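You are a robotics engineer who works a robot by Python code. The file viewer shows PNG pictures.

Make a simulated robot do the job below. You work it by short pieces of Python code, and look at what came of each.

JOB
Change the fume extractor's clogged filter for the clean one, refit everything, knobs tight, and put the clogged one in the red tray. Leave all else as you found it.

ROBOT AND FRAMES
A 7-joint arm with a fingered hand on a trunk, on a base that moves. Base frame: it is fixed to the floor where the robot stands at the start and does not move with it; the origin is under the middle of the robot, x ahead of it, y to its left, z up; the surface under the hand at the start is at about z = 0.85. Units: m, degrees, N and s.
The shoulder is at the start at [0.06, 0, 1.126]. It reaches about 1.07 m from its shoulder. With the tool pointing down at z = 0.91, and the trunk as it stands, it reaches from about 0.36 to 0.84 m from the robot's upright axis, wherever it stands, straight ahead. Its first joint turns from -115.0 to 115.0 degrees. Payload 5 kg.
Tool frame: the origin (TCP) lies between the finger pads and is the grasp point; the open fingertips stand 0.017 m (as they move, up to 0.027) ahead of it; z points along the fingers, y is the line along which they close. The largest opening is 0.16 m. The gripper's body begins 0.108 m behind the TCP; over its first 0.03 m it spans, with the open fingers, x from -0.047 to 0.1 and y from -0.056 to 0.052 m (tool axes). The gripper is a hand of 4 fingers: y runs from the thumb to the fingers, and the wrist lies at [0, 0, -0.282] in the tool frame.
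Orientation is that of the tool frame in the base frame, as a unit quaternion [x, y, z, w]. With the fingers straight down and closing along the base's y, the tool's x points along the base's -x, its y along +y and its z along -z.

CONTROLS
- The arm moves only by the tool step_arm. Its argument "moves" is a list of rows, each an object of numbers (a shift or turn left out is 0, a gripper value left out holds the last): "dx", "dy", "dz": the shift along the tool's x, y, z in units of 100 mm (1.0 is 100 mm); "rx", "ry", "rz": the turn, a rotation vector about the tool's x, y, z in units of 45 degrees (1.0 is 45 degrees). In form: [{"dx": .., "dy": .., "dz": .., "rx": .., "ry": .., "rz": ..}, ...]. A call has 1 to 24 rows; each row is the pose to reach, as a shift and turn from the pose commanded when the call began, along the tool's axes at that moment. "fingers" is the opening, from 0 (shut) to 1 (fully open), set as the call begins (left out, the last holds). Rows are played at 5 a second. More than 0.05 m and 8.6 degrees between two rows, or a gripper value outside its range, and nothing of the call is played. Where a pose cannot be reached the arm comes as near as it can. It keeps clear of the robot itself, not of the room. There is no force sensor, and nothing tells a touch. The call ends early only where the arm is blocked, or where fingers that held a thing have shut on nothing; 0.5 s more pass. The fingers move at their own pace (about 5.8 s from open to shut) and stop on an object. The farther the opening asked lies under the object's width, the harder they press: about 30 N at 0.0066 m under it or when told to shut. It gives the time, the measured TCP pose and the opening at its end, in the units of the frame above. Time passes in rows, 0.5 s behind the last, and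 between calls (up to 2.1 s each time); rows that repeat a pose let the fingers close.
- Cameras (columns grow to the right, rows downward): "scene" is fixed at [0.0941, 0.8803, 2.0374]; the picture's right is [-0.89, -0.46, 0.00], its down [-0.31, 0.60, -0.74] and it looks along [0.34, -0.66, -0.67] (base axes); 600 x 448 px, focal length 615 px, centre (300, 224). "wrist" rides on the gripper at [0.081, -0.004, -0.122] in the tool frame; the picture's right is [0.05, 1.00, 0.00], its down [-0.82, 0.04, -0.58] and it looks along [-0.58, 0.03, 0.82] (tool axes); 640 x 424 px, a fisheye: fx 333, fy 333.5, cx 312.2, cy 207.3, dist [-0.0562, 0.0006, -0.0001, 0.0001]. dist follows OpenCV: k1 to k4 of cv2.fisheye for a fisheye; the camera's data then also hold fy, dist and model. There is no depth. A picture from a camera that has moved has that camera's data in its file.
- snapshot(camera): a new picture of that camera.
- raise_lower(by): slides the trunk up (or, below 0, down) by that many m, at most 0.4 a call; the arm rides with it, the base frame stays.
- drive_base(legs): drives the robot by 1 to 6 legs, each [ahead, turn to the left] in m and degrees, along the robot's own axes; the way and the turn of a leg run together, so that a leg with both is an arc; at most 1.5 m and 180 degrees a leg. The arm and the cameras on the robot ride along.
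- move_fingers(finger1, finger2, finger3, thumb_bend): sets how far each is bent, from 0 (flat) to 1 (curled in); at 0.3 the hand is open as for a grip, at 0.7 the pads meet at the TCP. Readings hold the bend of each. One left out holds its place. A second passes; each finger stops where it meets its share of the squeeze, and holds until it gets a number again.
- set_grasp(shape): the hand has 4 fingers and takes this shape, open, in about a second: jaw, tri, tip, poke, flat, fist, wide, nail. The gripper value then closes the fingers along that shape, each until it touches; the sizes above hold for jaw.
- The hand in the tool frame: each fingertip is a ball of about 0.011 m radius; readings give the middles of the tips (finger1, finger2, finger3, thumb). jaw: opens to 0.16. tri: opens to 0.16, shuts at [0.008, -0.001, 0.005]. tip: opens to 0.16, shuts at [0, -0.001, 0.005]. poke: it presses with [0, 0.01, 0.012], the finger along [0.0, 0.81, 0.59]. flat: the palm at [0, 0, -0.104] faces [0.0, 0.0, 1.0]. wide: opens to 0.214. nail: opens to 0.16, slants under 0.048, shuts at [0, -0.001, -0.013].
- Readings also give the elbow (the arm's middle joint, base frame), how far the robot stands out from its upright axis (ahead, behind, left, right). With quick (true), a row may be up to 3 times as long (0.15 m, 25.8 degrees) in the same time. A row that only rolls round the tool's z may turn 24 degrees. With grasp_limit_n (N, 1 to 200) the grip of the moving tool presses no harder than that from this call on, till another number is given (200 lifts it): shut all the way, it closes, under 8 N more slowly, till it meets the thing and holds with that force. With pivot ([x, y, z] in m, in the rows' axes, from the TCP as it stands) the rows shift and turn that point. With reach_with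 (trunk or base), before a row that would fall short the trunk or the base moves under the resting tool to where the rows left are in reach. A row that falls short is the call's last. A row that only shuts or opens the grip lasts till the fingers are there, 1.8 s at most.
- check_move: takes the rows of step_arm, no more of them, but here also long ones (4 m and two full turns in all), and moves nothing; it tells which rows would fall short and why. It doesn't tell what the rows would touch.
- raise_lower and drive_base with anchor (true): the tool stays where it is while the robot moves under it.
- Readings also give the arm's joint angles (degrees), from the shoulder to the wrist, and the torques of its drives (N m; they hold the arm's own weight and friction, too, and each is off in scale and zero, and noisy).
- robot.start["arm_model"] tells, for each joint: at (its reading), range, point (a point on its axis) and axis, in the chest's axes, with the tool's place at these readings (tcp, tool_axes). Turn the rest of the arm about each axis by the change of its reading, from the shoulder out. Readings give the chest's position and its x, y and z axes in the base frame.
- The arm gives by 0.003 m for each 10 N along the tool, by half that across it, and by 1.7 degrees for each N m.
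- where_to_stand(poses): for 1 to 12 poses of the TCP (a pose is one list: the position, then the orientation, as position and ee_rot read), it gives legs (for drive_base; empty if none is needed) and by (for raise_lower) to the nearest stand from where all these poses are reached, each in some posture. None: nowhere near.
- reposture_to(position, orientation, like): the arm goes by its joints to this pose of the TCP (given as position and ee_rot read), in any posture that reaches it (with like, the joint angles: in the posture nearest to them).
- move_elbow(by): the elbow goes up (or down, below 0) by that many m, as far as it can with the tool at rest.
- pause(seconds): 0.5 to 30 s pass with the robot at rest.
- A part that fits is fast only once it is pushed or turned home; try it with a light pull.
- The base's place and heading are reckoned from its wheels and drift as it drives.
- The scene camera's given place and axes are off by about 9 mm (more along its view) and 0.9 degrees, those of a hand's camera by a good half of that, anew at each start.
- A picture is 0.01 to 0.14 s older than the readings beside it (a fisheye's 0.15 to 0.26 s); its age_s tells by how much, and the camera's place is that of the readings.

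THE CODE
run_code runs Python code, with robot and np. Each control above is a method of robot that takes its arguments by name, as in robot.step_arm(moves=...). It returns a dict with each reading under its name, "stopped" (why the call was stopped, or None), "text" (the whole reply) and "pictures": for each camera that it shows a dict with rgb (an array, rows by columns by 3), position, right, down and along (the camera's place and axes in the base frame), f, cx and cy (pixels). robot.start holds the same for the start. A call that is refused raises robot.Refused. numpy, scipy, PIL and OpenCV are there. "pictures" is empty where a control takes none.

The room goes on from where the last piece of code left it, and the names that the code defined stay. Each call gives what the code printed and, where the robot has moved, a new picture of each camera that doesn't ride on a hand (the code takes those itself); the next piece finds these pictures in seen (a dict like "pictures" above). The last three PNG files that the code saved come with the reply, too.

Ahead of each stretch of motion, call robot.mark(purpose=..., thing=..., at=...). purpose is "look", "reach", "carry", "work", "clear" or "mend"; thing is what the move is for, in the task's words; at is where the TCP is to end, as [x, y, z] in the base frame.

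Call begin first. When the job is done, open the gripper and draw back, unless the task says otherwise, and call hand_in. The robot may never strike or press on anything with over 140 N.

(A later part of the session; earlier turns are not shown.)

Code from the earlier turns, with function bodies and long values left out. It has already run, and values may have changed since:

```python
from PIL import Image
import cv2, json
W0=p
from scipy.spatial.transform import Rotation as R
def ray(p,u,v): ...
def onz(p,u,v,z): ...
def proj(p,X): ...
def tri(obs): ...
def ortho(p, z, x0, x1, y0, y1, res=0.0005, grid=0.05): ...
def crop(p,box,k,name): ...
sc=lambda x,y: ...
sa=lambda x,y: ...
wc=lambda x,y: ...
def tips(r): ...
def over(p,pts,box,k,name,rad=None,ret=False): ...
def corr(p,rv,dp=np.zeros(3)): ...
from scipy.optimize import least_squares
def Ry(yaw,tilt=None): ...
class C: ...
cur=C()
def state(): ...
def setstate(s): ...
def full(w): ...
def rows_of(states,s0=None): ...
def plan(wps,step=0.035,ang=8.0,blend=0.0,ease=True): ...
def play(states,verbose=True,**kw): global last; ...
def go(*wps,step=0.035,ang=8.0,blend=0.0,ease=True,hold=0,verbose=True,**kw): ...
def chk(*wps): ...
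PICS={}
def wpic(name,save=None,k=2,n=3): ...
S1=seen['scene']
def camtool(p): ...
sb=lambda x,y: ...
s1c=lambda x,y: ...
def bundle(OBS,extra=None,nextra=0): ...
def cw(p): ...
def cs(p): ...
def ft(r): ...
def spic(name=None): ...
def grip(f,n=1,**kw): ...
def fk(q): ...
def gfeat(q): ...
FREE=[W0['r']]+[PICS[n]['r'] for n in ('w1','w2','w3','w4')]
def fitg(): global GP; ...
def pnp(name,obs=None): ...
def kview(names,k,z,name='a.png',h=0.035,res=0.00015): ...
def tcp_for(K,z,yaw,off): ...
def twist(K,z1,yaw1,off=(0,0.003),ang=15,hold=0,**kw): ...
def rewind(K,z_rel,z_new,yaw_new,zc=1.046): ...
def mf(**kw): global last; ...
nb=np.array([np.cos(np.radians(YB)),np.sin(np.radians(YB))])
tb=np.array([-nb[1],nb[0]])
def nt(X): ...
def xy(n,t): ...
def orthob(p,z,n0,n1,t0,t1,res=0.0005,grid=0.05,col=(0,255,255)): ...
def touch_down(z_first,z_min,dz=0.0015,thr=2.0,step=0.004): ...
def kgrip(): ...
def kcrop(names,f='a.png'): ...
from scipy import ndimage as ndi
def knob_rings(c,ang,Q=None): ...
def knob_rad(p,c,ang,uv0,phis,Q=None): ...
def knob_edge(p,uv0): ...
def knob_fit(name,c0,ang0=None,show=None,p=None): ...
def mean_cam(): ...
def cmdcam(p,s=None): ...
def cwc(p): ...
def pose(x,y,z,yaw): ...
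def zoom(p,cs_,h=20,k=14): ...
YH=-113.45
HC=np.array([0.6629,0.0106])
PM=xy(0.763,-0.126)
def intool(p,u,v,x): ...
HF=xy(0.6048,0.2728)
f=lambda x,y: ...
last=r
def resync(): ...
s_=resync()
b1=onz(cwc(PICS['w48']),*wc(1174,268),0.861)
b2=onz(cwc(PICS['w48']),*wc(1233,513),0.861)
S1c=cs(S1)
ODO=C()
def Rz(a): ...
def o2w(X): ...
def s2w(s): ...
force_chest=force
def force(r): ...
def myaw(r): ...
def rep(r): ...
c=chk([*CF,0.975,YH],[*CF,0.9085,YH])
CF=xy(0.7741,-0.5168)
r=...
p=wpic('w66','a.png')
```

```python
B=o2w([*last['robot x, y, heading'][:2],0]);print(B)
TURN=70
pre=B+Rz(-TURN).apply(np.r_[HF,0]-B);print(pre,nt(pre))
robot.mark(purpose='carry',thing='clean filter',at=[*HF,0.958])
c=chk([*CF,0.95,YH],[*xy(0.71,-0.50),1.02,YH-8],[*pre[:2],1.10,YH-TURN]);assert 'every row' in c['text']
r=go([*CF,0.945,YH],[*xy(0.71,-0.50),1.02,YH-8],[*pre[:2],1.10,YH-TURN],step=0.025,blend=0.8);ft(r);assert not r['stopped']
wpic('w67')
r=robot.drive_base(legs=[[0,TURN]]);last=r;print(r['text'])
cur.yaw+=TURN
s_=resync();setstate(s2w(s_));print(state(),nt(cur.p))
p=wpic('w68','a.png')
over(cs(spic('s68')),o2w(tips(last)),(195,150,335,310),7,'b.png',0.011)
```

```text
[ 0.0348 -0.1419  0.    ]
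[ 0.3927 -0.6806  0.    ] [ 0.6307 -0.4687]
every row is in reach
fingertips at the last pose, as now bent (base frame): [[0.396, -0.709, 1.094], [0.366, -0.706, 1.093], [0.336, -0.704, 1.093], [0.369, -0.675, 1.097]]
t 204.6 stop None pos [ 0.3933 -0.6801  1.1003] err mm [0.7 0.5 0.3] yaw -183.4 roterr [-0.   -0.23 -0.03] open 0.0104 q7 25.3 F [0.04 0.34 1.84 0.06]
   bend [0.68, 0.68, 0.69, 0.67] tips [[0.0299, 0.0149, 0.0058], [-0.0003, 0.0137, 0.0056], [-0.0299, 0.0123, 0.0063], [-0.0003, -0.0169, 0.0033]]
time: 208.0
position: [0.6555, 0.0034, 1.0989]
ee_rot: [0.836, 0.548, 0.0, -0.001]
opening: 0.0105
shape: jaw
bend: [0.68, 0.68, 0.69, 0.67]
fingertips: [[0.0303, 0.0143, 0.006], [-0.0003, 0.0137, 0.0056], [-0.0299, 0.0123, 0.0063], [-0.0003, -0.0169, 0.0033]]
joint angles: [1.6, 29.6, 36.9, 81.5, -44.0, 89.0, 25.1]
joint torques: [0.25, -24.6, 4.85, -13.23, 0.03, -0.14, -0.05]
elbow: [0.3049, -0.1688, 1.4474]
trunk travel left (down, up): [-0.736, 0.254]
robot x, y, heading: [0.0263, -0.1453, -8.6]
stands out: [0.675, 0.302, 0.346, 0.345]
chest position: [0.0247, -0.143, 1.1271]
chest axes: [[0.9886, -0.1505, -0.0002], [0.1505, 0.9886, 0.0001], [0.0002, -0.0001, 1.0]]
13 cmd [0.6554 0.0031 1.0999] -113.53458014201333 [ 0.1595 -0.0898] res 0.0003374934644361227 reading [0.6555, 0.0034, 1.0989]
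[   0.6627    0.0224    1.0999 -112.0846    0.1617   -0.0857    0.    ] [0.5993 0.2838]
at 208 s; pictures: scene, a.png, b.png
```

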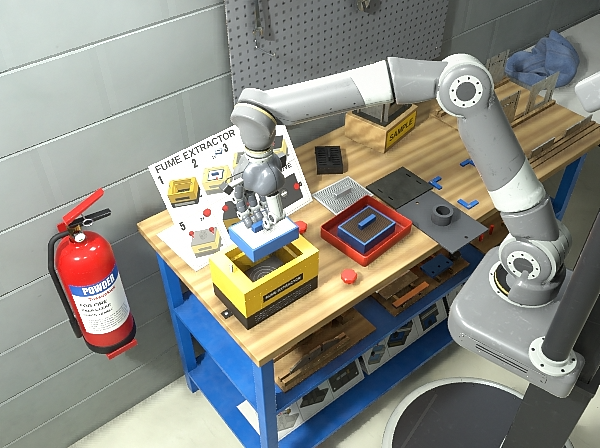

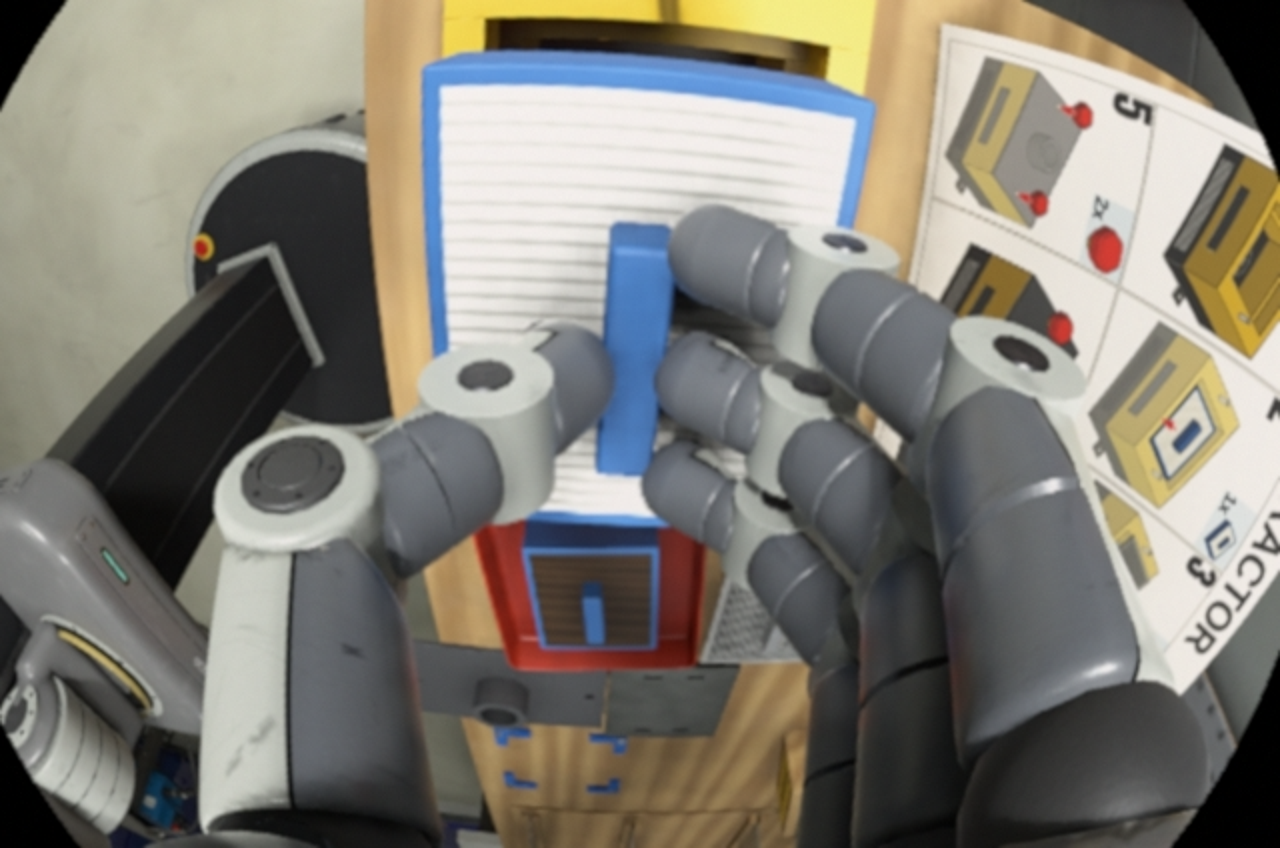

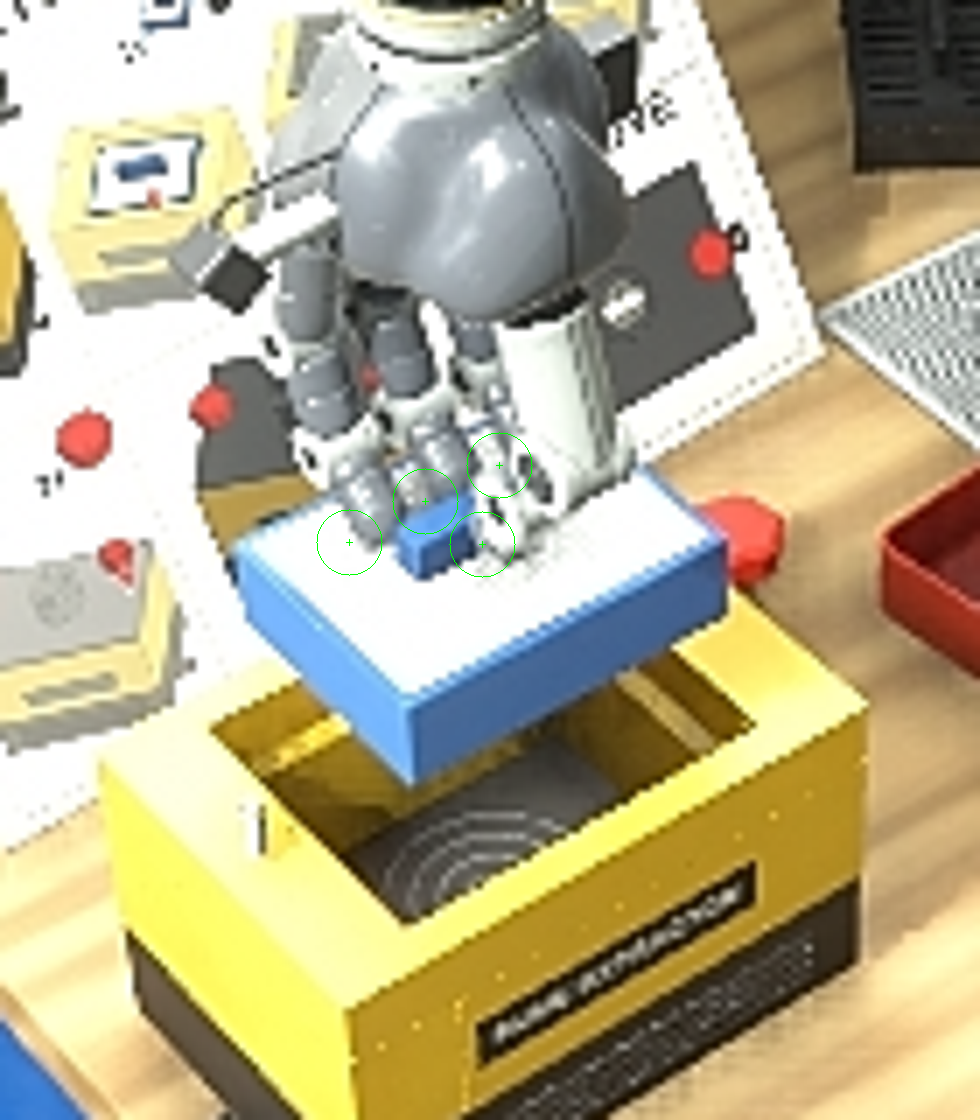

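```python
def reloc(name,pairs,apply=True,dz=False):
    # pairs: (world point, pixel)
    s0=PICS[name]['cmd'].copy()
    def st(x): s=s0.copy(); s[:2]+=x[:2]/1000; s[3]+=x[2]; s[2]+=x[3]/1000; return s
    f=lambda x:np.r_[np.ravel([proj(cw(cmdcam(PICS[name],st(x))),X)[0]-uv for X,uv in pairs]),x[3]/(2 if dz else .01)]
    s=least_squares(f,np.zeros(4),loss='soft_l1');print('shift mm/deg',s.x,'res',np.round(s.fun[:-1],1))
    if apply: shift_frame(s.x[:2]/1000,s.x[2]); PICS[name]['cmd']=state()
    return s.x
def shift_frame(d,dyaw):
    po=Rz(-ODO.th).apply(cur.p-ODO.t); ODO.th+=dyaw; cur.p=cur.p+np.r_[d,0]; cur.yaw+=dyaw; ODO.t=cur.p-Rz(ODO.th).apply(po)
q=cwc(PICS['w61'])
LM=[onz(q,*wc(405,33),0.991),onz(q,*wc(882,67),0.991),onz(q,*wc(989,29),0.853),np.r_[xy(0.7449,-0.3735),0.856],onz(q,*wc(706,721),0.857)]
print([nt(x) for x in LM])
reloc('w68',list(zip(LM,[wc(486,17),wc(829,48),wc(942,24),wc(716,735),wc(699,662)])))
print(state(),nt(cur.p),ODO.th,ODO.t)
HN=xy(0.6048,0.2728-0.0017)
r=go([*HN,1.07,YH],[*HN,1.032,YH],step=0.014,blend=0.5,hold=2);ft(r)
p=wpic('w69','a.png')
Image.fromarray(((PICS['w69']['rgb'].astype(int)+PICS['w61']['rgb'])//2).astype(np.uint8)).crop((150,0,500,320)).resize((1400,1280),Image.BICUBIC).save('b.png')
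```

```text
[array([0.5417, 0.3457]), array([0.6614, 0.3457]), array([0.7708, 0.3782]), array([ 0.7449, -0.3735]), array([ 0.7066, -0.2022])]
shift mm/deg [ -5.3301 -12.2056  -0.8791   0.0001] res [-0.7  0.1  0.6 -0.2  0.2 -0.4 -2.6  1.8  2.1  1.1]
[   0.6574    0.0102    1.0999 -112.9637    0.1617   -0.0857    0.    ] [0.5993 0.2705] 0.5708739812335116 [0.0021 0.0006 0.    ]
t 209.9 stop None pos [0.6645 0.0093 1.031 ] err mm [ 1.8  0.7 -1. ] yaw -113.4 roterr [ 0.16 -0.03 -0.06] open 0.0105 q7 30.8 F [ 0.3  -0.04  0.82 -0.09]
   bend [0.68, 0.68, 0.69, 0.67] tips [[0.0303, 0.0143, 0.006], [-0.0003, 0.0137, 0.0056], [-0.0299, 0.0123, 0.0063], [-0.0003, -0.0169, 0.0033]]
at 210 s; pictures: scene, a.png, b.png
```

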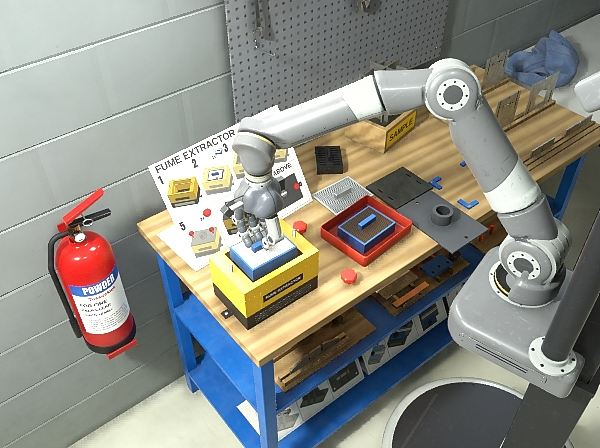

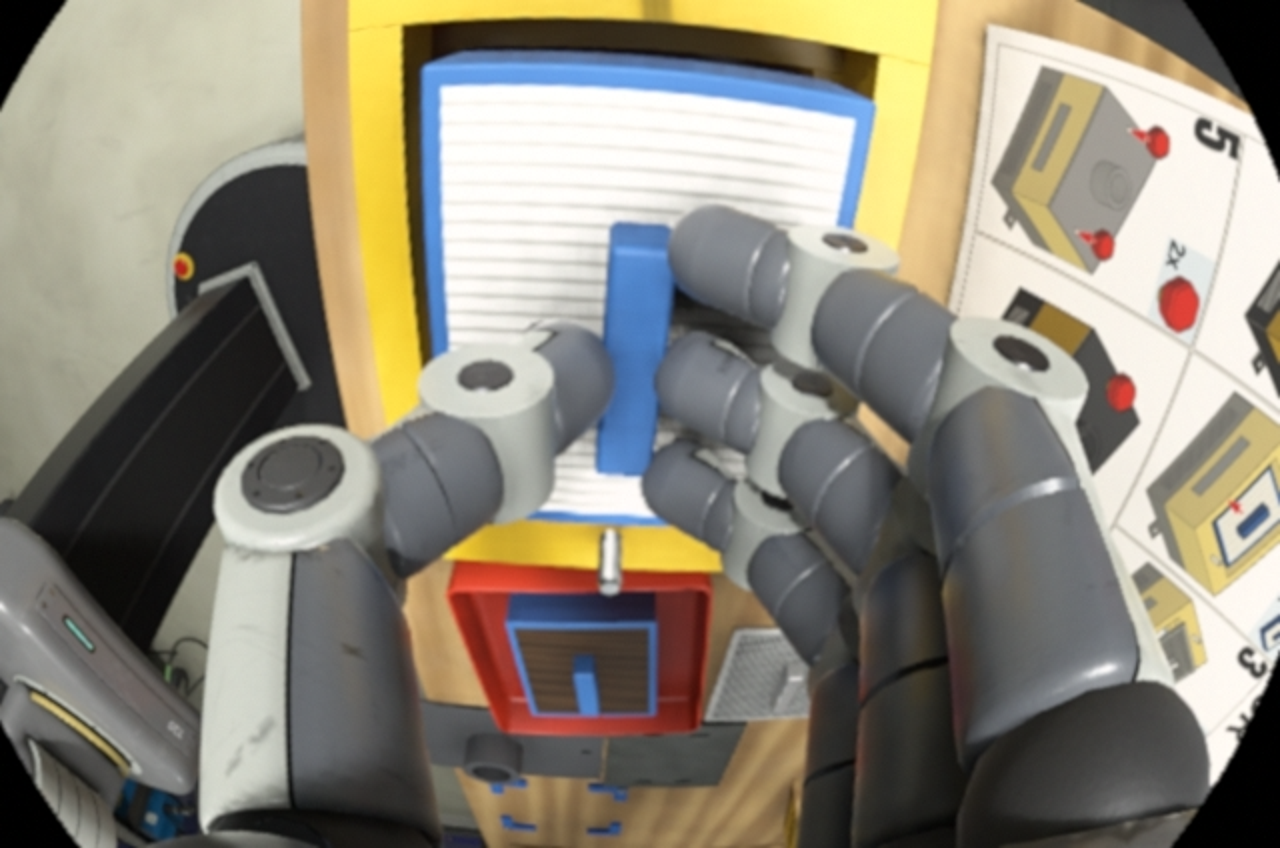

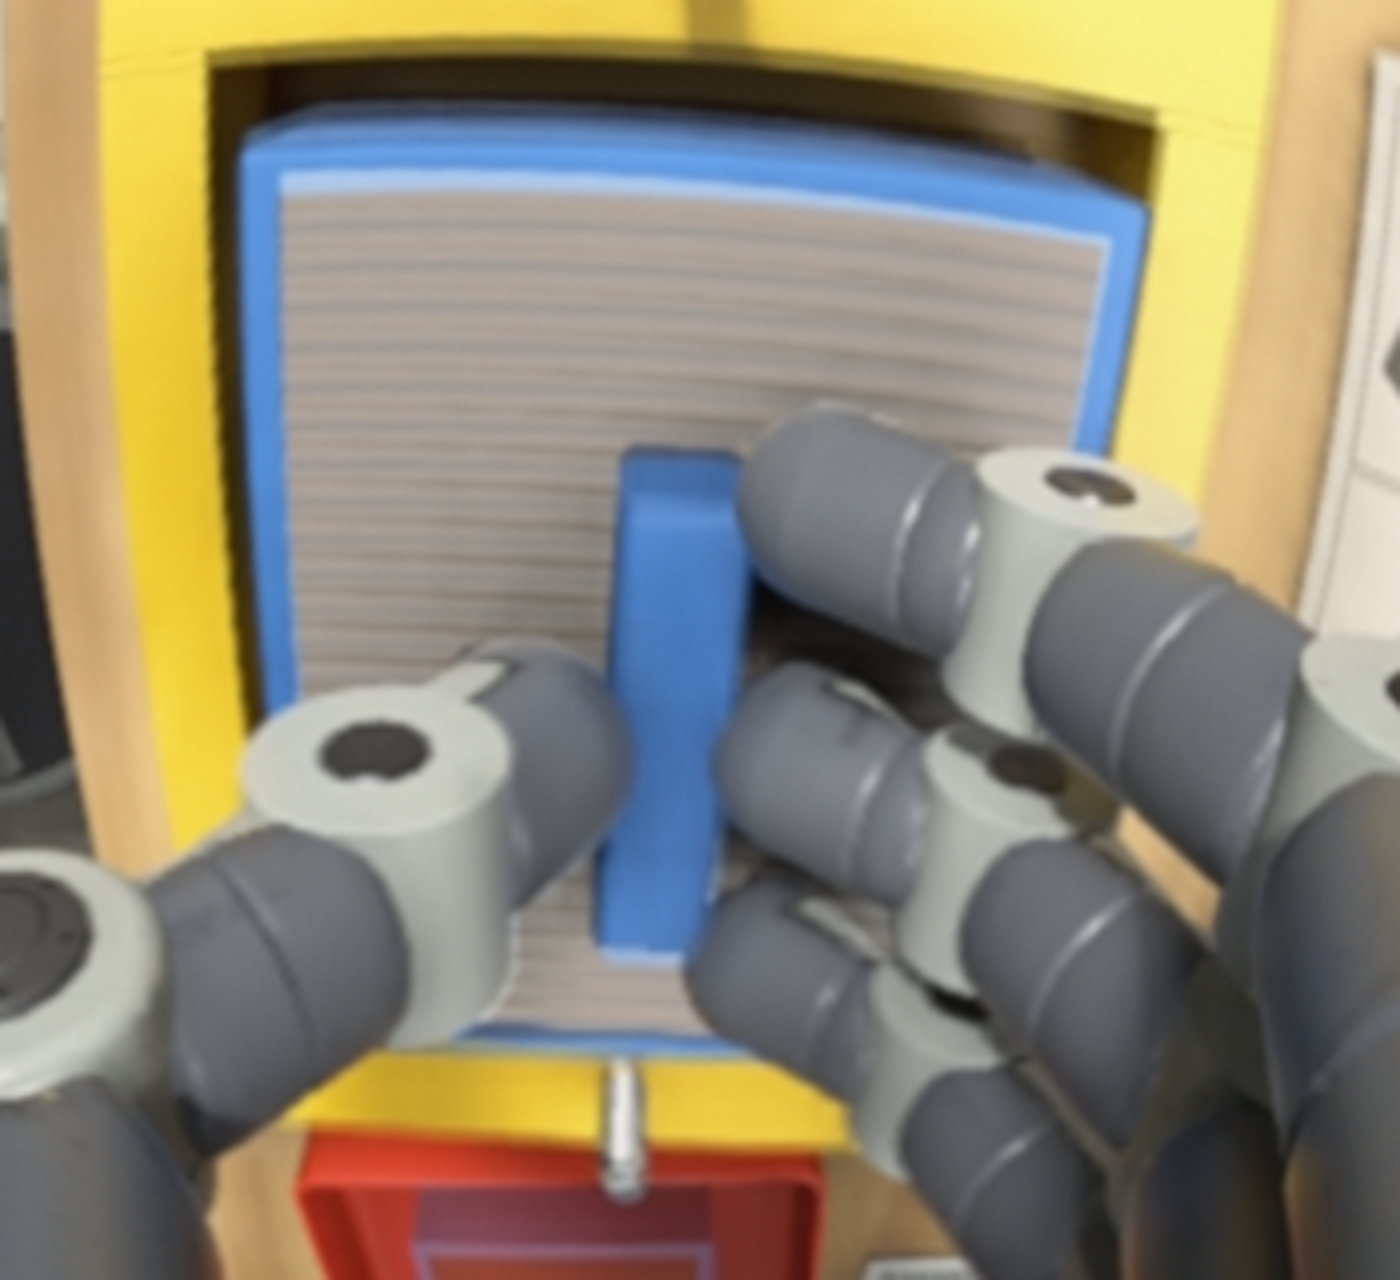

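```python
def yellow(im): im=im.astype(float); return (im[...,0]+im[...,1])/2-im[...,2]
def blue(im): im=im.astype(float); return im[...,2]-im[...,0]
def rect_pts(c,ang,hn,ht,z,m=40):
    # returns points and outward normals (3D), side index; c in bench coords
    u=np.linspace(-.92,.92,m);P_=[];N_=[];I=[]
    for i,(a,b) in enumerate(((1,0),(-1,0),(0,1),(0,-1))):
        P_.append(np.c_[a*hn+abs(b)*u*hn,b*ht+abs(a)*u*ht]);N_.append(np.tile([a,b],(m,1)));I+=[i]*m
    P_=np.vstack(P_);N_=np.vstack(N_);ca,sa_=np.cos(np.radians(ang)),np.sin(np.radians(ang));M=np.array([[ca,-sa_],[sa_,ca]]);Bm=np.array([nb,tb]).T
    X=(P_@M.T+c)@Bm.T;N=(N_@M.T)@Bm.T
    return np.c_[X,np.full(len(X),z)],np.c_[N,np.zeros(len(X))],np.array(I)
HM=np.zeros((424,640),np.uint8)
for poly in ([(210,848),(205,490),(250,420),(350,415),(410,380),(430,340),(520,312),(600,320),(625,380),(565,460),(560,520),(500,535),(415,590),(445,848)],
             [(800,848),(800,670),(720,590),(715,555),(635,510),(640,450),(650,370),(660,230),(700,195),(860,215),(905,255),(960,310),(1050,320),(1095,370),(1150,660),(1210,750),(1210,848)]):
    cv2.fillPoly(HM,[(np.array(poly)/2).astype(np.int32)],1)
def edge_obs(p,img,X,N,sign,w=5,thr=6,mask=HM):
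    uv=proj(p,X);tg=proj(p,X+np.cross(N,[0,0,1])*1e-3)-uv;n=np.c_[tg[:,1],-tg[:,0]];n/=np.linalg.norm(n,axis=1)[:,None]
    n*=np.sign(((proj(p,X+N*1e-3)-uv)*n).sum(1))[:,None]
    s=np.arange(-w-2,w+2.01,.1);out=[]
    for i in range(len(X)):
        u,v=uv[i]
        if not(3<u<636 and 3<v<420) or (mask is not None and mask[int(v),int(u)]): continue
        val=ndi.map_coordinates(img,[v+s*n[i,1],u+s*n[i,0]],order=1,mode='nearest');g=ndi.gaussian_filter1d(val,8,order=1)*10
        g=np.abs(g) if sign==0 else g*sign
        j=np.argmax(g[20:-20])+20
        if g[j]>thr and 20<j<len(s)-21: out.append((i,uv[i]+s[j]*n[i],n[i]))
    return out
def fit_rects(p,specs,x0,free=(0,1,2,3),show=None,mask=HM,w=5):
    # x: n,t,ang,dz ; specs: (hn,ht,z,img,sign,sides)
    x=np.array(x0,float);sc_=np.array([1e-3,1e-3,1,1e-3]);free=list(free)
    for it,ww in enumerate((w,3,2)):
        O=[]
        for hn,ht,z,img,sg,sides in specs:
            X,N,I=rect_pts(x[:2],x[2],hn,ht,z+x[3]);O.append([o for o in edge_obs(p,img,X,N,sg,ww,mask=mask) if I[o[0]] in sides])
        def f(d):
            y=x.copy();y[free]+=d*sc_[free];res=[]
            for (hn,ht,z,img,sg,sides),o in zip(specs,O):
                uv=proj(p,rect_pts(y[:2],y[2],hn,ht,z+y[3])[0]);res+=[(uv[i]-q)@n for i,q,n in o]
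            return np.array(res)
        s=least_squares(f,np.zeros(len(free)),loss='soft_l1',f_scale=0.4);x[free]+=s.x*sc_[free]
    if show:
        im=cv2.resize(p['rgb'],None,fx=2,fy=2,interpolation=cv2.INTER_CUBIC)
        for o in O:
            for i,q,n in o: cv2.circle(im,(int(q[0]*2+1),int(q[1]*2+1)),2,(255,0,255),-1)
        Image.fromarray(im).save(show)
    print('  fit',x,'n',[len(o) for o in O],'rms',round(float(np.sqrt(np.mean(s.fun**2))),2))
    return x
def fit_housing(name,show=None,inner=(0,1,2,3),outer=(0,1,3)):
    p=cwc(PICS[name]);Y=yellow(p['rgb'])
    return fit_rects(p,[(0.06,0.075,0.991,Y,1,inner),(0.075,0.110,0.991,Y,-1,outer)],[0.602,0.272,0,0],show=show,w=7)
def fit_filter(name,show=None):
    p=cwc(PICS[name]);s=PICS[name]['cmd'];Bl=blue(p['rgb'])
    return fit_rects(p,[(0.0495,0.0645,s[2]-0.018,Bl,-1,(0,1,3)),(0.0455,0.0605,s[2]-0.018,Bl,1,(0,1,2,3))],[*(nt(s[:2])+[-0.001,0]),s[3]-YH,0],show=show)
for n in('w49','w50','w51','w58','w59'): print(n);fit_housing(n)
h0=fit_housing('w61',inner=(0,1,2));f0=fit_filter('w61')
h1=fit_housing('w69','a.png',inner=(0,1,2));f1=fit_filter('w69','b.png')
print('old rel',f0-h0,'new rel',f1-h1)
print('as found',fit_filter('w58')-fit_housing('w58'))
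```

```text
w49
  fit [ 0.6016  0.273   0.4441 -0.001 ] n [76, 55] rms 0.41
w50
  fit [ 0.603   0.271   0.4649 -0.0014] n [104, 66] rms 0.3
w51
  fit [ 0.6028  0.271   0.4292 -0.0006] n [105, 67] rms 0.31
w58
  fit [ 0.6042  0.2714  0.4584 -0.0023] n [98, 60] rms 0.36
w59
  fit [ 0.6044  0.2713  0.4652 -0.0015] n [98, 59] rms 0.41
  fit [ 0.6024  0.2709  0.4924 -0.0001] n [76, 61] rms 0.42
  fit [ 0.6027  0.2706  0.592  -0.0014] n [43, 79] rms 0.81
  fit [ 0.6014  0.2717  0.4861 -0.0006] n [78, 61] rms 0.3
  fit [ 0.6022  0.2707 -0.4988 -0.0019] n [42, 79] rms 0.77
old rel [ 0.0004 -0.0004  0.0996 -0.0013] new rel [ 0.0008 -0.001  -0.9849 -0.0013]
  fit [ 0.6041  0.2709  0.4236 -0.0024] n [36, 70] rms 0.53
  fit [ 0.6042  0.2714  0.4584 -0.0023] n [98, 60] rms 0.36
as found [-0.0001 -0.0006 -0.0348 -0.0001]
at 210 s; pictures: a.png, b.png
```

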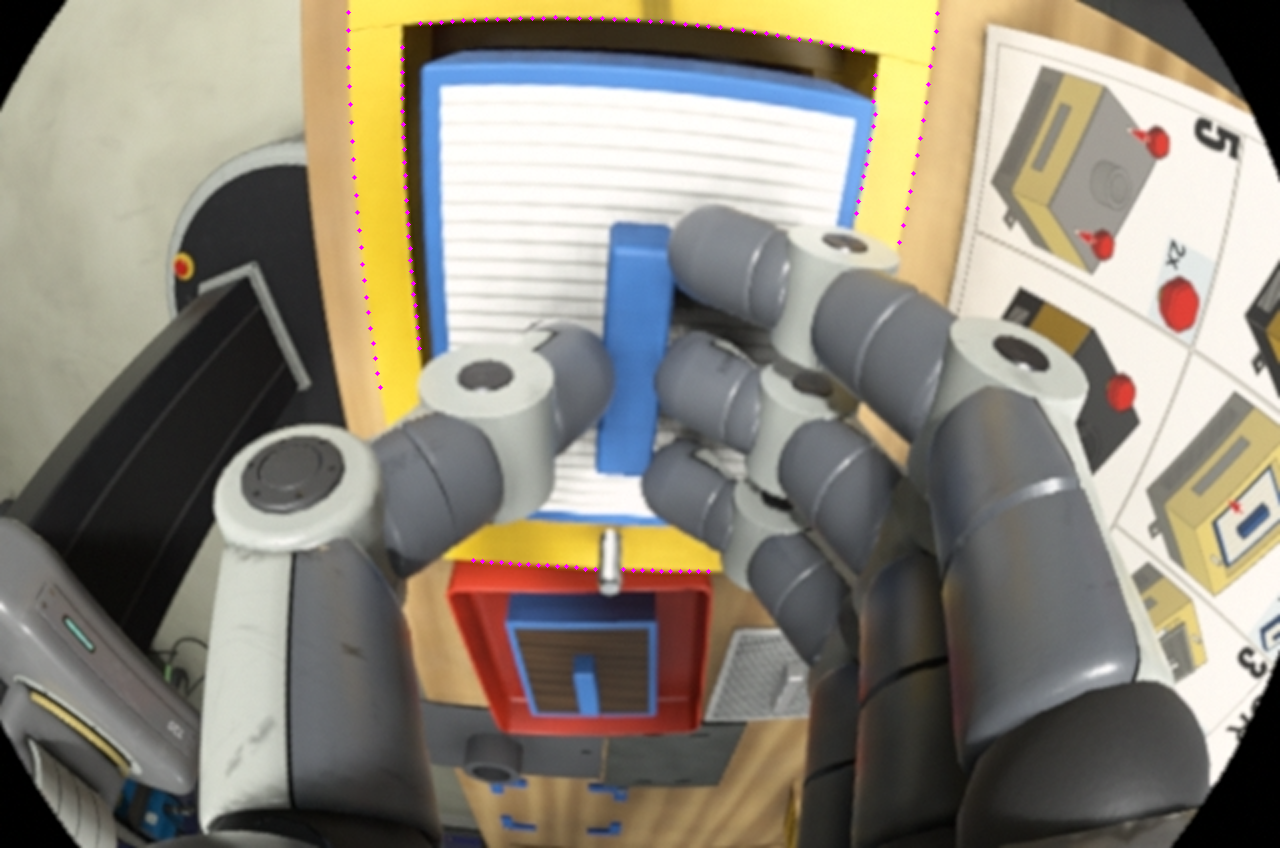

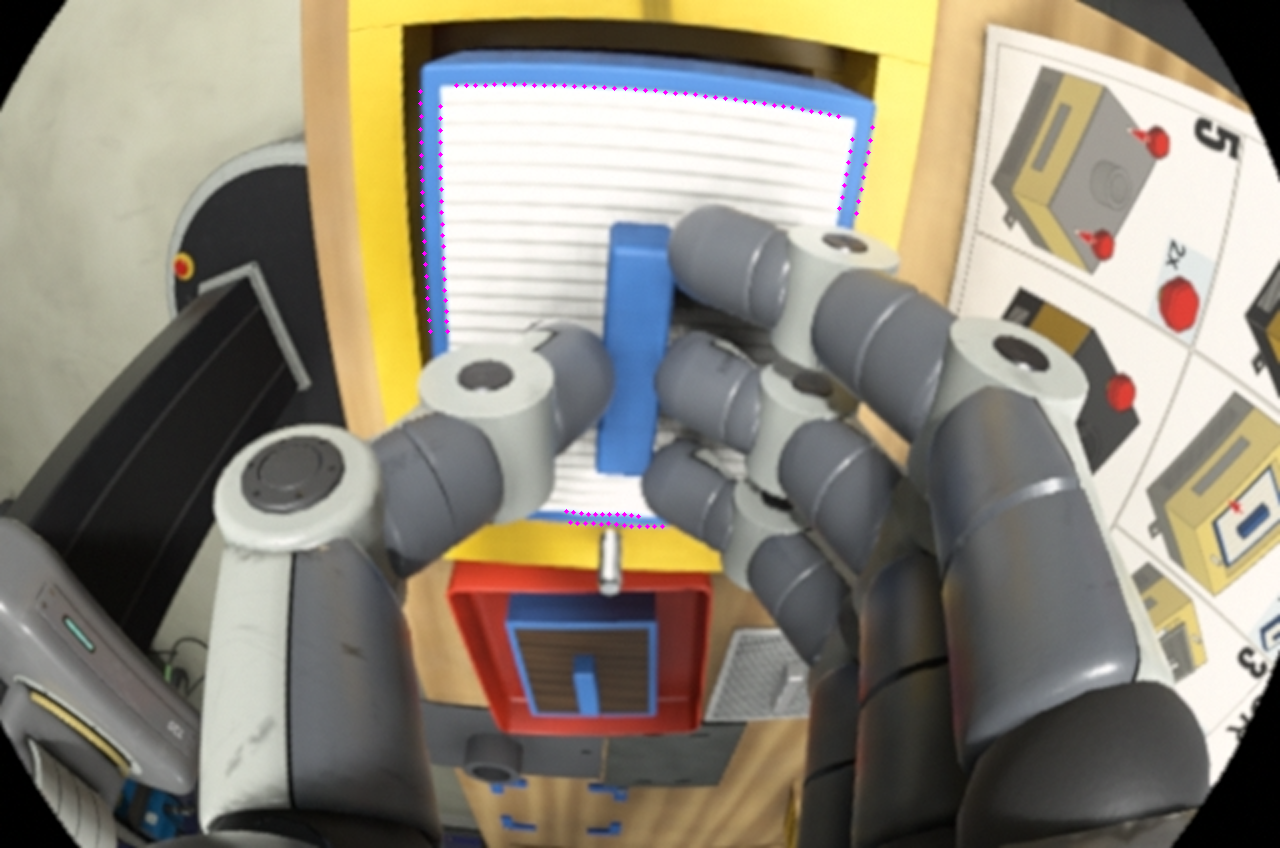

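```python
HN=HN+xy(-0.0006,0.0005);YN=YH+1.0
robot.mark(purpose='carry',thing='clean filter',at=[*HN,0.958])
r=go([*HN,1.027,YN],[*HN,1.016,YN],step=0.004,ang=1,ease=False,hold=1);ft(r);wpic('w70')
if force(r)[2]>-2.5:
    r=go([*HN,0.963,YN],step=0.008,hold=1);ft(r);wpic('w71')
    if force(r)[2]>-2.5:
        print(touch_down(0.9565,0.952,thr=3))
p=wpic('w72','a.png')
print(fit_filter('w72')-fit_housing('w72'))
```

```text
t 211.2 stop None pos [0.6622 0.0094 1.0148] err mm [-0.2  0.1 -1.2] yaw -112.5 roterr [ 0.06 -0.09 -0.23] open 0.0105 q7 31.4 F [ 0.35  0.23  1.58 -0.02]
   bend [0.68, 0.68, 0.69, 0.67] tips [[0.0298, 0.0145, 0.0053], [-0.0003, 0.0137, 0.0056], [-0.0299, 0.0123, 0.0063], [-0.0003, -0.0169, 0.0033]]
t 213.2 stop None pos [0.6617 0.0115 0.9629] err mm [-0.7  2.2 -0.1] yaw -112.5 roterr [ 0.    0.   -0.08] open 0.0109 q7 36.1 F [ 0.32  0.11  0.78 -0.04]
   bend [0.68, 0.69, 0.69, 0.67] tips [[0.0304, 0.0134, 0.006], [-0.0003, 0.0137, 0.0056], [-0.0299, 0.0125, 0.0055], [-0.0003, -0.0169, 0.0033]]
t 213.9 stop None pos [0.6614 0.0091 0.9578] err mm [-1.  -0.2  1.3] yaw -112.5 roterr [-0.09 -0.06 -0.08] open 0.0109 q7 36.5 F [ 0.57  0.6  -2.51 -0.06]
True
  fit [ 0.6019  0.271   0.1243 -0.0017] n [35, 70] rms 0.39
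  fit [ 0.6029  0.2715  0.4666 -0.0037] n [101, 59] rms 0.35
[-0.001  -0.0005 -0.3423  0.002 ]
at 214 s; pictures: scene, a.png
```

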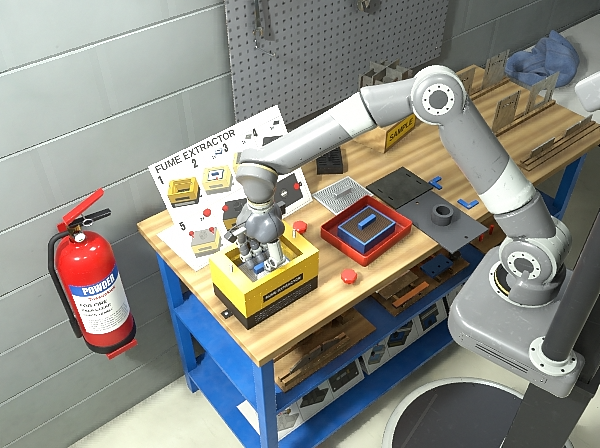

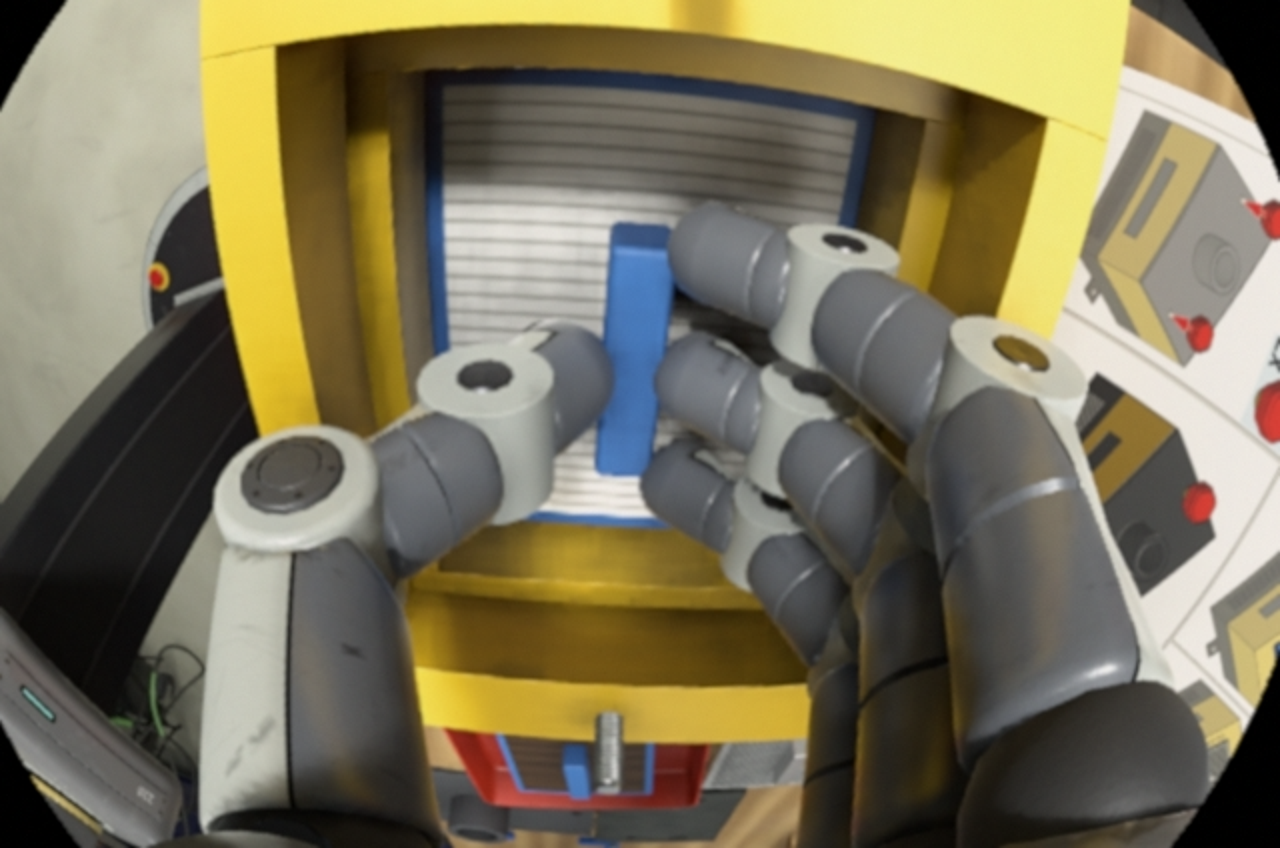

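```python
robot.mark(purpose='work',thing='clean filter',at=[*HN,0.9545])
r=go([*HN,0.9542,YN],step=0.003,ease=False,hold=1)
robot.mark(purpose='clear',thing='clean filter',at=[*HN,1.06])
r=go([*HN,0.958,YN],ease=False,hold=3,fingers=0.16);ft(r)
p=wpic('w73','b.png');FREE.append(p['r']);fitg()
print(fit_filter('w73')-fit_housing('w73'))
def gray(im): return im.astype(float).mean(-1)
def fit_mesh(name,z,show=None,c=None,sides=(0,1,2,3)):
    p=cwc(PICS[name]);s=PICS[name]['cmd'];c=nt(s[:2])+[-0.0015,-0.001] if c is None else c
    return fit_rects(p,[(0.059,0.074,z,blue(p['rgb']),-1,sides)],[*c,s[3]-YH+0.4,0],show=show,w=7)
m0=fit_mesh('w56',0.857);print('held',fit_mesh('w54',0.9005))
robot.mark(purpose='reach',thing='mesh screen',at=[*PM,0.877])
assert r['opening']>0.02
r=go([*HN,1.0,YN],step=0.016,ease=False)
r=go([*HN,1.055,YN],[*xy(0.66,0.05),1.05,YH],[*PM,0.98,YH],[*PM,0.91,YH],step=0.038,blend=0.8,hold=2);ft(r)
p=wpic('w74');FREE.append(p['r']);fitg()
m1=fit_mesh('w74',0.857,'a.png')
```

```text
t 214.5 stop None pos [0.6615 0.0092 0.9575] err mm [-0.9 -0.1  3.3] yaw -112.5 roterr [ 0.03 -0.25 -0.08] open 0.011 q7 36.6 F [  0.93   0.67 -10.3   -0.09]
t 215.8 stop None pos [0.6613 0.009  0.9573] err mm [-1.1 -0.3 -0.7] yaw -112.5 roterr [-0.03 -0.16 -0.23] open 0.0253 q7 36.5 F [ 2.54 -1.04 -0.5   0.01]
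   bend [0.64, 0.64, 0.65, 0.63] tips [[0.0299, 0.0215, 0.006], [-0.0006, 0.0212, 0.0063], [-0.0298, 0.0207, 0.0054], [0.0011, -0.0256, 0.0034]]
  fit [ 0.6019  0.2712  0.2311 -0.0009] n [36, 69] rms 0.38
  fit [ 0.6028  0.2716  0.5311 -0.001 ] n [101, 59] rms 0.35
[-0.0009 -0.0005 -0.3     0.0001]
  fit [ 0.7604 -0.1278 -0.0322  0.0021] n [90] rms 0.18
  fit [ 0.7611 -0.1275  0.1171  0.0002] n [89] rms 0.56
held [ 0.7611 -0.1275  0.1171  0.0002]
t 216.9 stop None pos [0.6617 0.0087 0.9991] err mm [-0.7 -0.6 -0.9] yaw -112.5 roterr [ 0.    0.   -0.14] open 0.0241 q7 32.9 F [-0.22 -0.03 -0.89  0.05]
t 220.5 stop None pos [ 0.6484 -0.4192  0.9103] err mm [-1.8 -0.5  0.3] yaw -113.5 roterr [ 0.1   0.06 -0.06] open 0.0239 q7 -5.1 F [-0.4  -0.27 -0.02 -0.06]
   bend [0.64, 0.63, 0.63, 0.64] tips [[0.0296, 0.0225, 0.0075], [-0.0002, 0.0225, 0.0069], [-0.03, 0.0245, 0.007], [0.0011, -0.0256, 0.0034]]
  fit [ 0.761  -0.1264 -0.1182  0.0017] n [84] rms 0.14
at 221 s; pictures: scene, b.png, a.png
```

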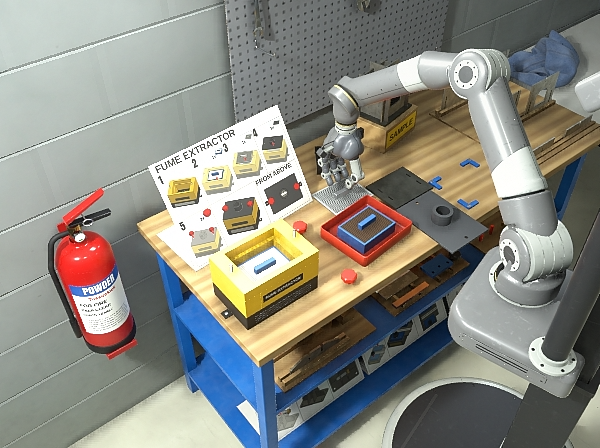

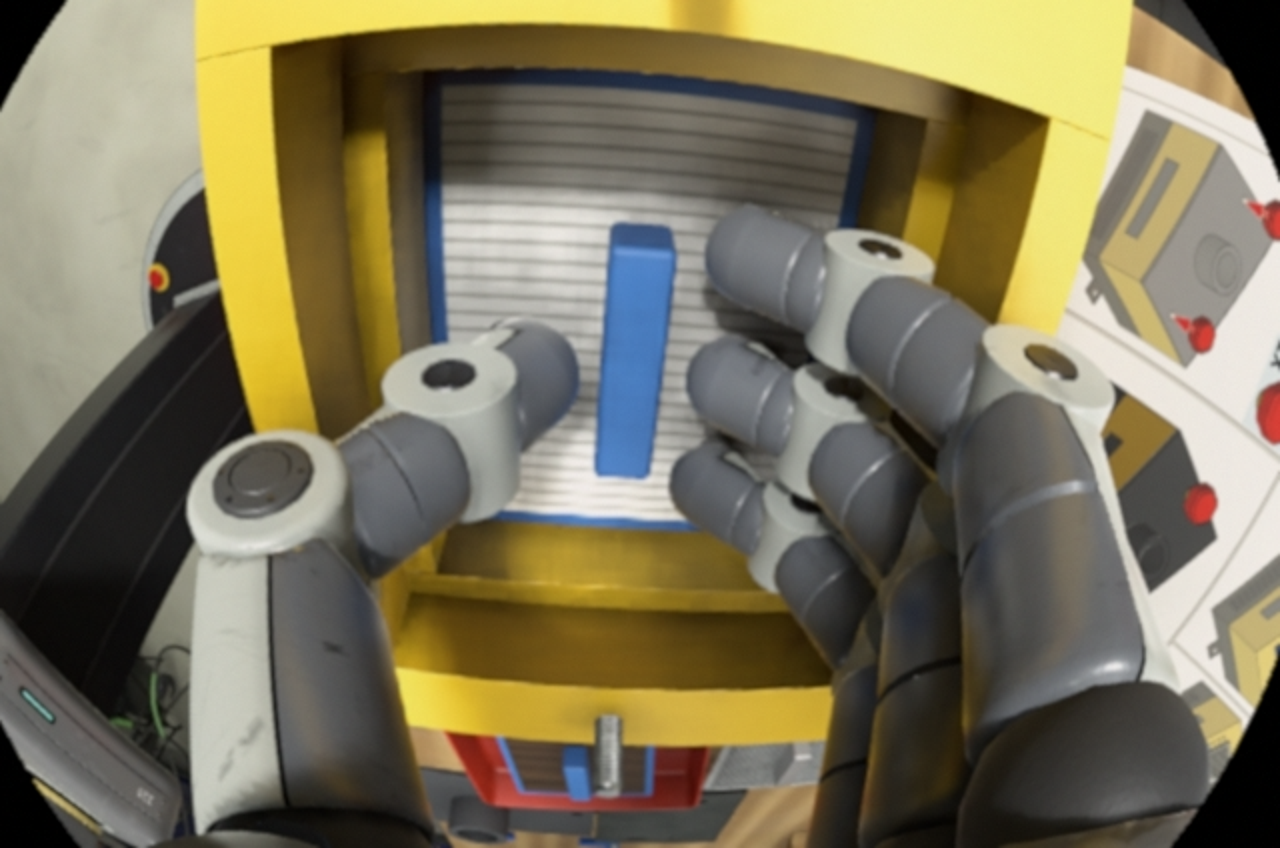

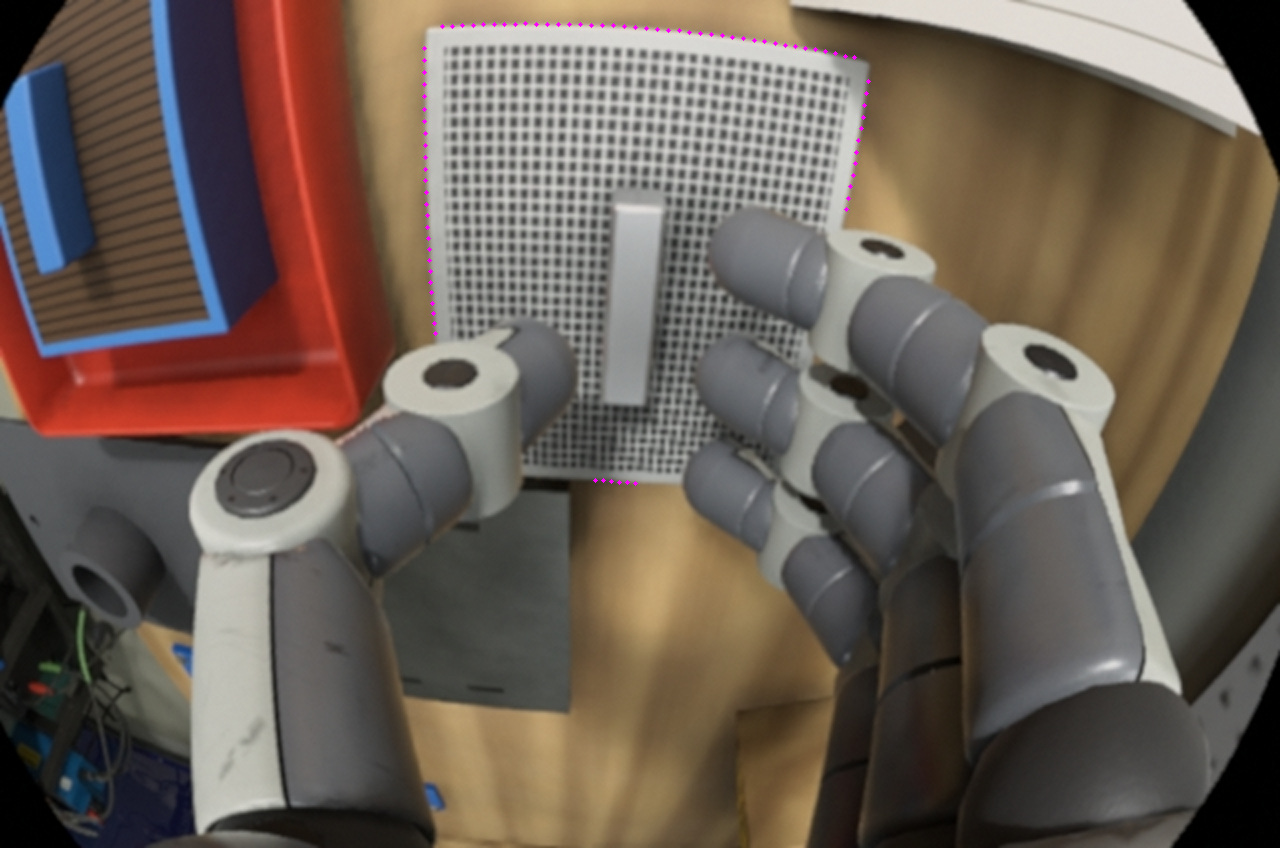

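```python
PM2=xy(0.7627,-0.1256)
r=go([*PM2,0.8775,YH-0.2],step=0.012);ft(r)
assert np.linalg.norm(force(r)[:3])<3
r=grip(0.0);wpic('w75')
robot.mark(purpose='carry',thing='mesh screen',at=[*HC,0.9875])
r=go([*PM2,0.90,YH-0.2],step=0.008,ease=False)
r=go([*PM2,0.98,YH],[*xy(0.66,0.05),1.065,YH],[*HC,1.068,YH+.3],[*HC,1.022,YH+.3],step=0.032,blend=0.7,hold=2);ft(r)
p=wpic('w76','a.png')
h=fit_housing('w76',inner=(2,),outer=(0,1,3));m=fit_mesh('w76',1.022-0.0193,'b.png');print('new rel',m-h)
h=fit_housing('w53',inner=(2,),outer=(0,1,3));m=fit_mesh('w53',1.03-0.0193);print('old rel',m-h)
```

```text
t 221.8 stop None pos [ 0.6506 -0.4182  0.8779] err mm [ 0.5 -0.1  0.4] yaw -113.7 roterr [ 0.06 -0.1   0.14] open 0.0239 q7 -2.9 F [-0.14 -0.05 -1.15  0.01]
   bend [0.64, 0.63, 0.63, 0.64] tips [[0.0296, 0.0225, 0.0075], [-0.0002, 0.0225, 0.0069], [-0.03, 0.0245, 0.007], [0.0011, -0.0256, 0.0034]]
t 223.0 stop None pos [ 0.6507 -0.4182  0.8777] err mm [ 0.6 -0.1  0.2] yaw -113.7 roterr [ 0.06 -0.1   0.23] open 0.0096 q7 -2.8 F [-0.16  0.22  0.35 -0.08]
   bend [0.69, 0.69, 0.69, 0.67] tips [[0.0303, 0.0128, 0.0058], [0.0003, 0.0133, 0.0061], [-0.0293, 0.0135, 0.0065], [0.0, -0.0186, 0.004]]
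t 224.1 stop None pos [ 0.6493 -0.4191  0.9008] err mm [-0.8 -1.   0.8] yaw -113.7 roterr [ 0.06 -0.1   0.23] open 0.0091 q7 -4.5 F [-0.41  0.26  1.64  0.02]
t 228.5 stop None pos [0.6621 0.0124 1.0222] err mm [-0.8  1.8  0.2] yaw -113.1 roterr [ 0.03 -0.25  0.15] open 0.0089 q7 32.0 F [-0.35  0.16  1.42 -0.  ]
   bend [0.69, 0.69, 0.69, 0.67] tips [[0.0303, 0.0128, 0.0058], [0.0003, 0.0133, 0.0061], [-0.0293, 0.0135, 0.0065], [0.0003, -0.0177, 0.0022]]
  fit [0.6045 0.271  0.3209 0.0001] n [40, 66] rms 0.18
  fit [0.6001 0.2723 0.2775 0.003 ] n [93] rms 0.75
new rel [-0.0043  0.0013 -0.0434  0.0029]
  fit [0.6043 0.2719 0.5032 0.0038] n [40, 63] rms 0.15
  fit [0.6029 0.2732 0.4112 0.0005] n [96] rms 0.36
old rel [-0.0014  0.0013 -0.092  -0.0032]
at 228 s; pictures: scene, a.png, b.png
```

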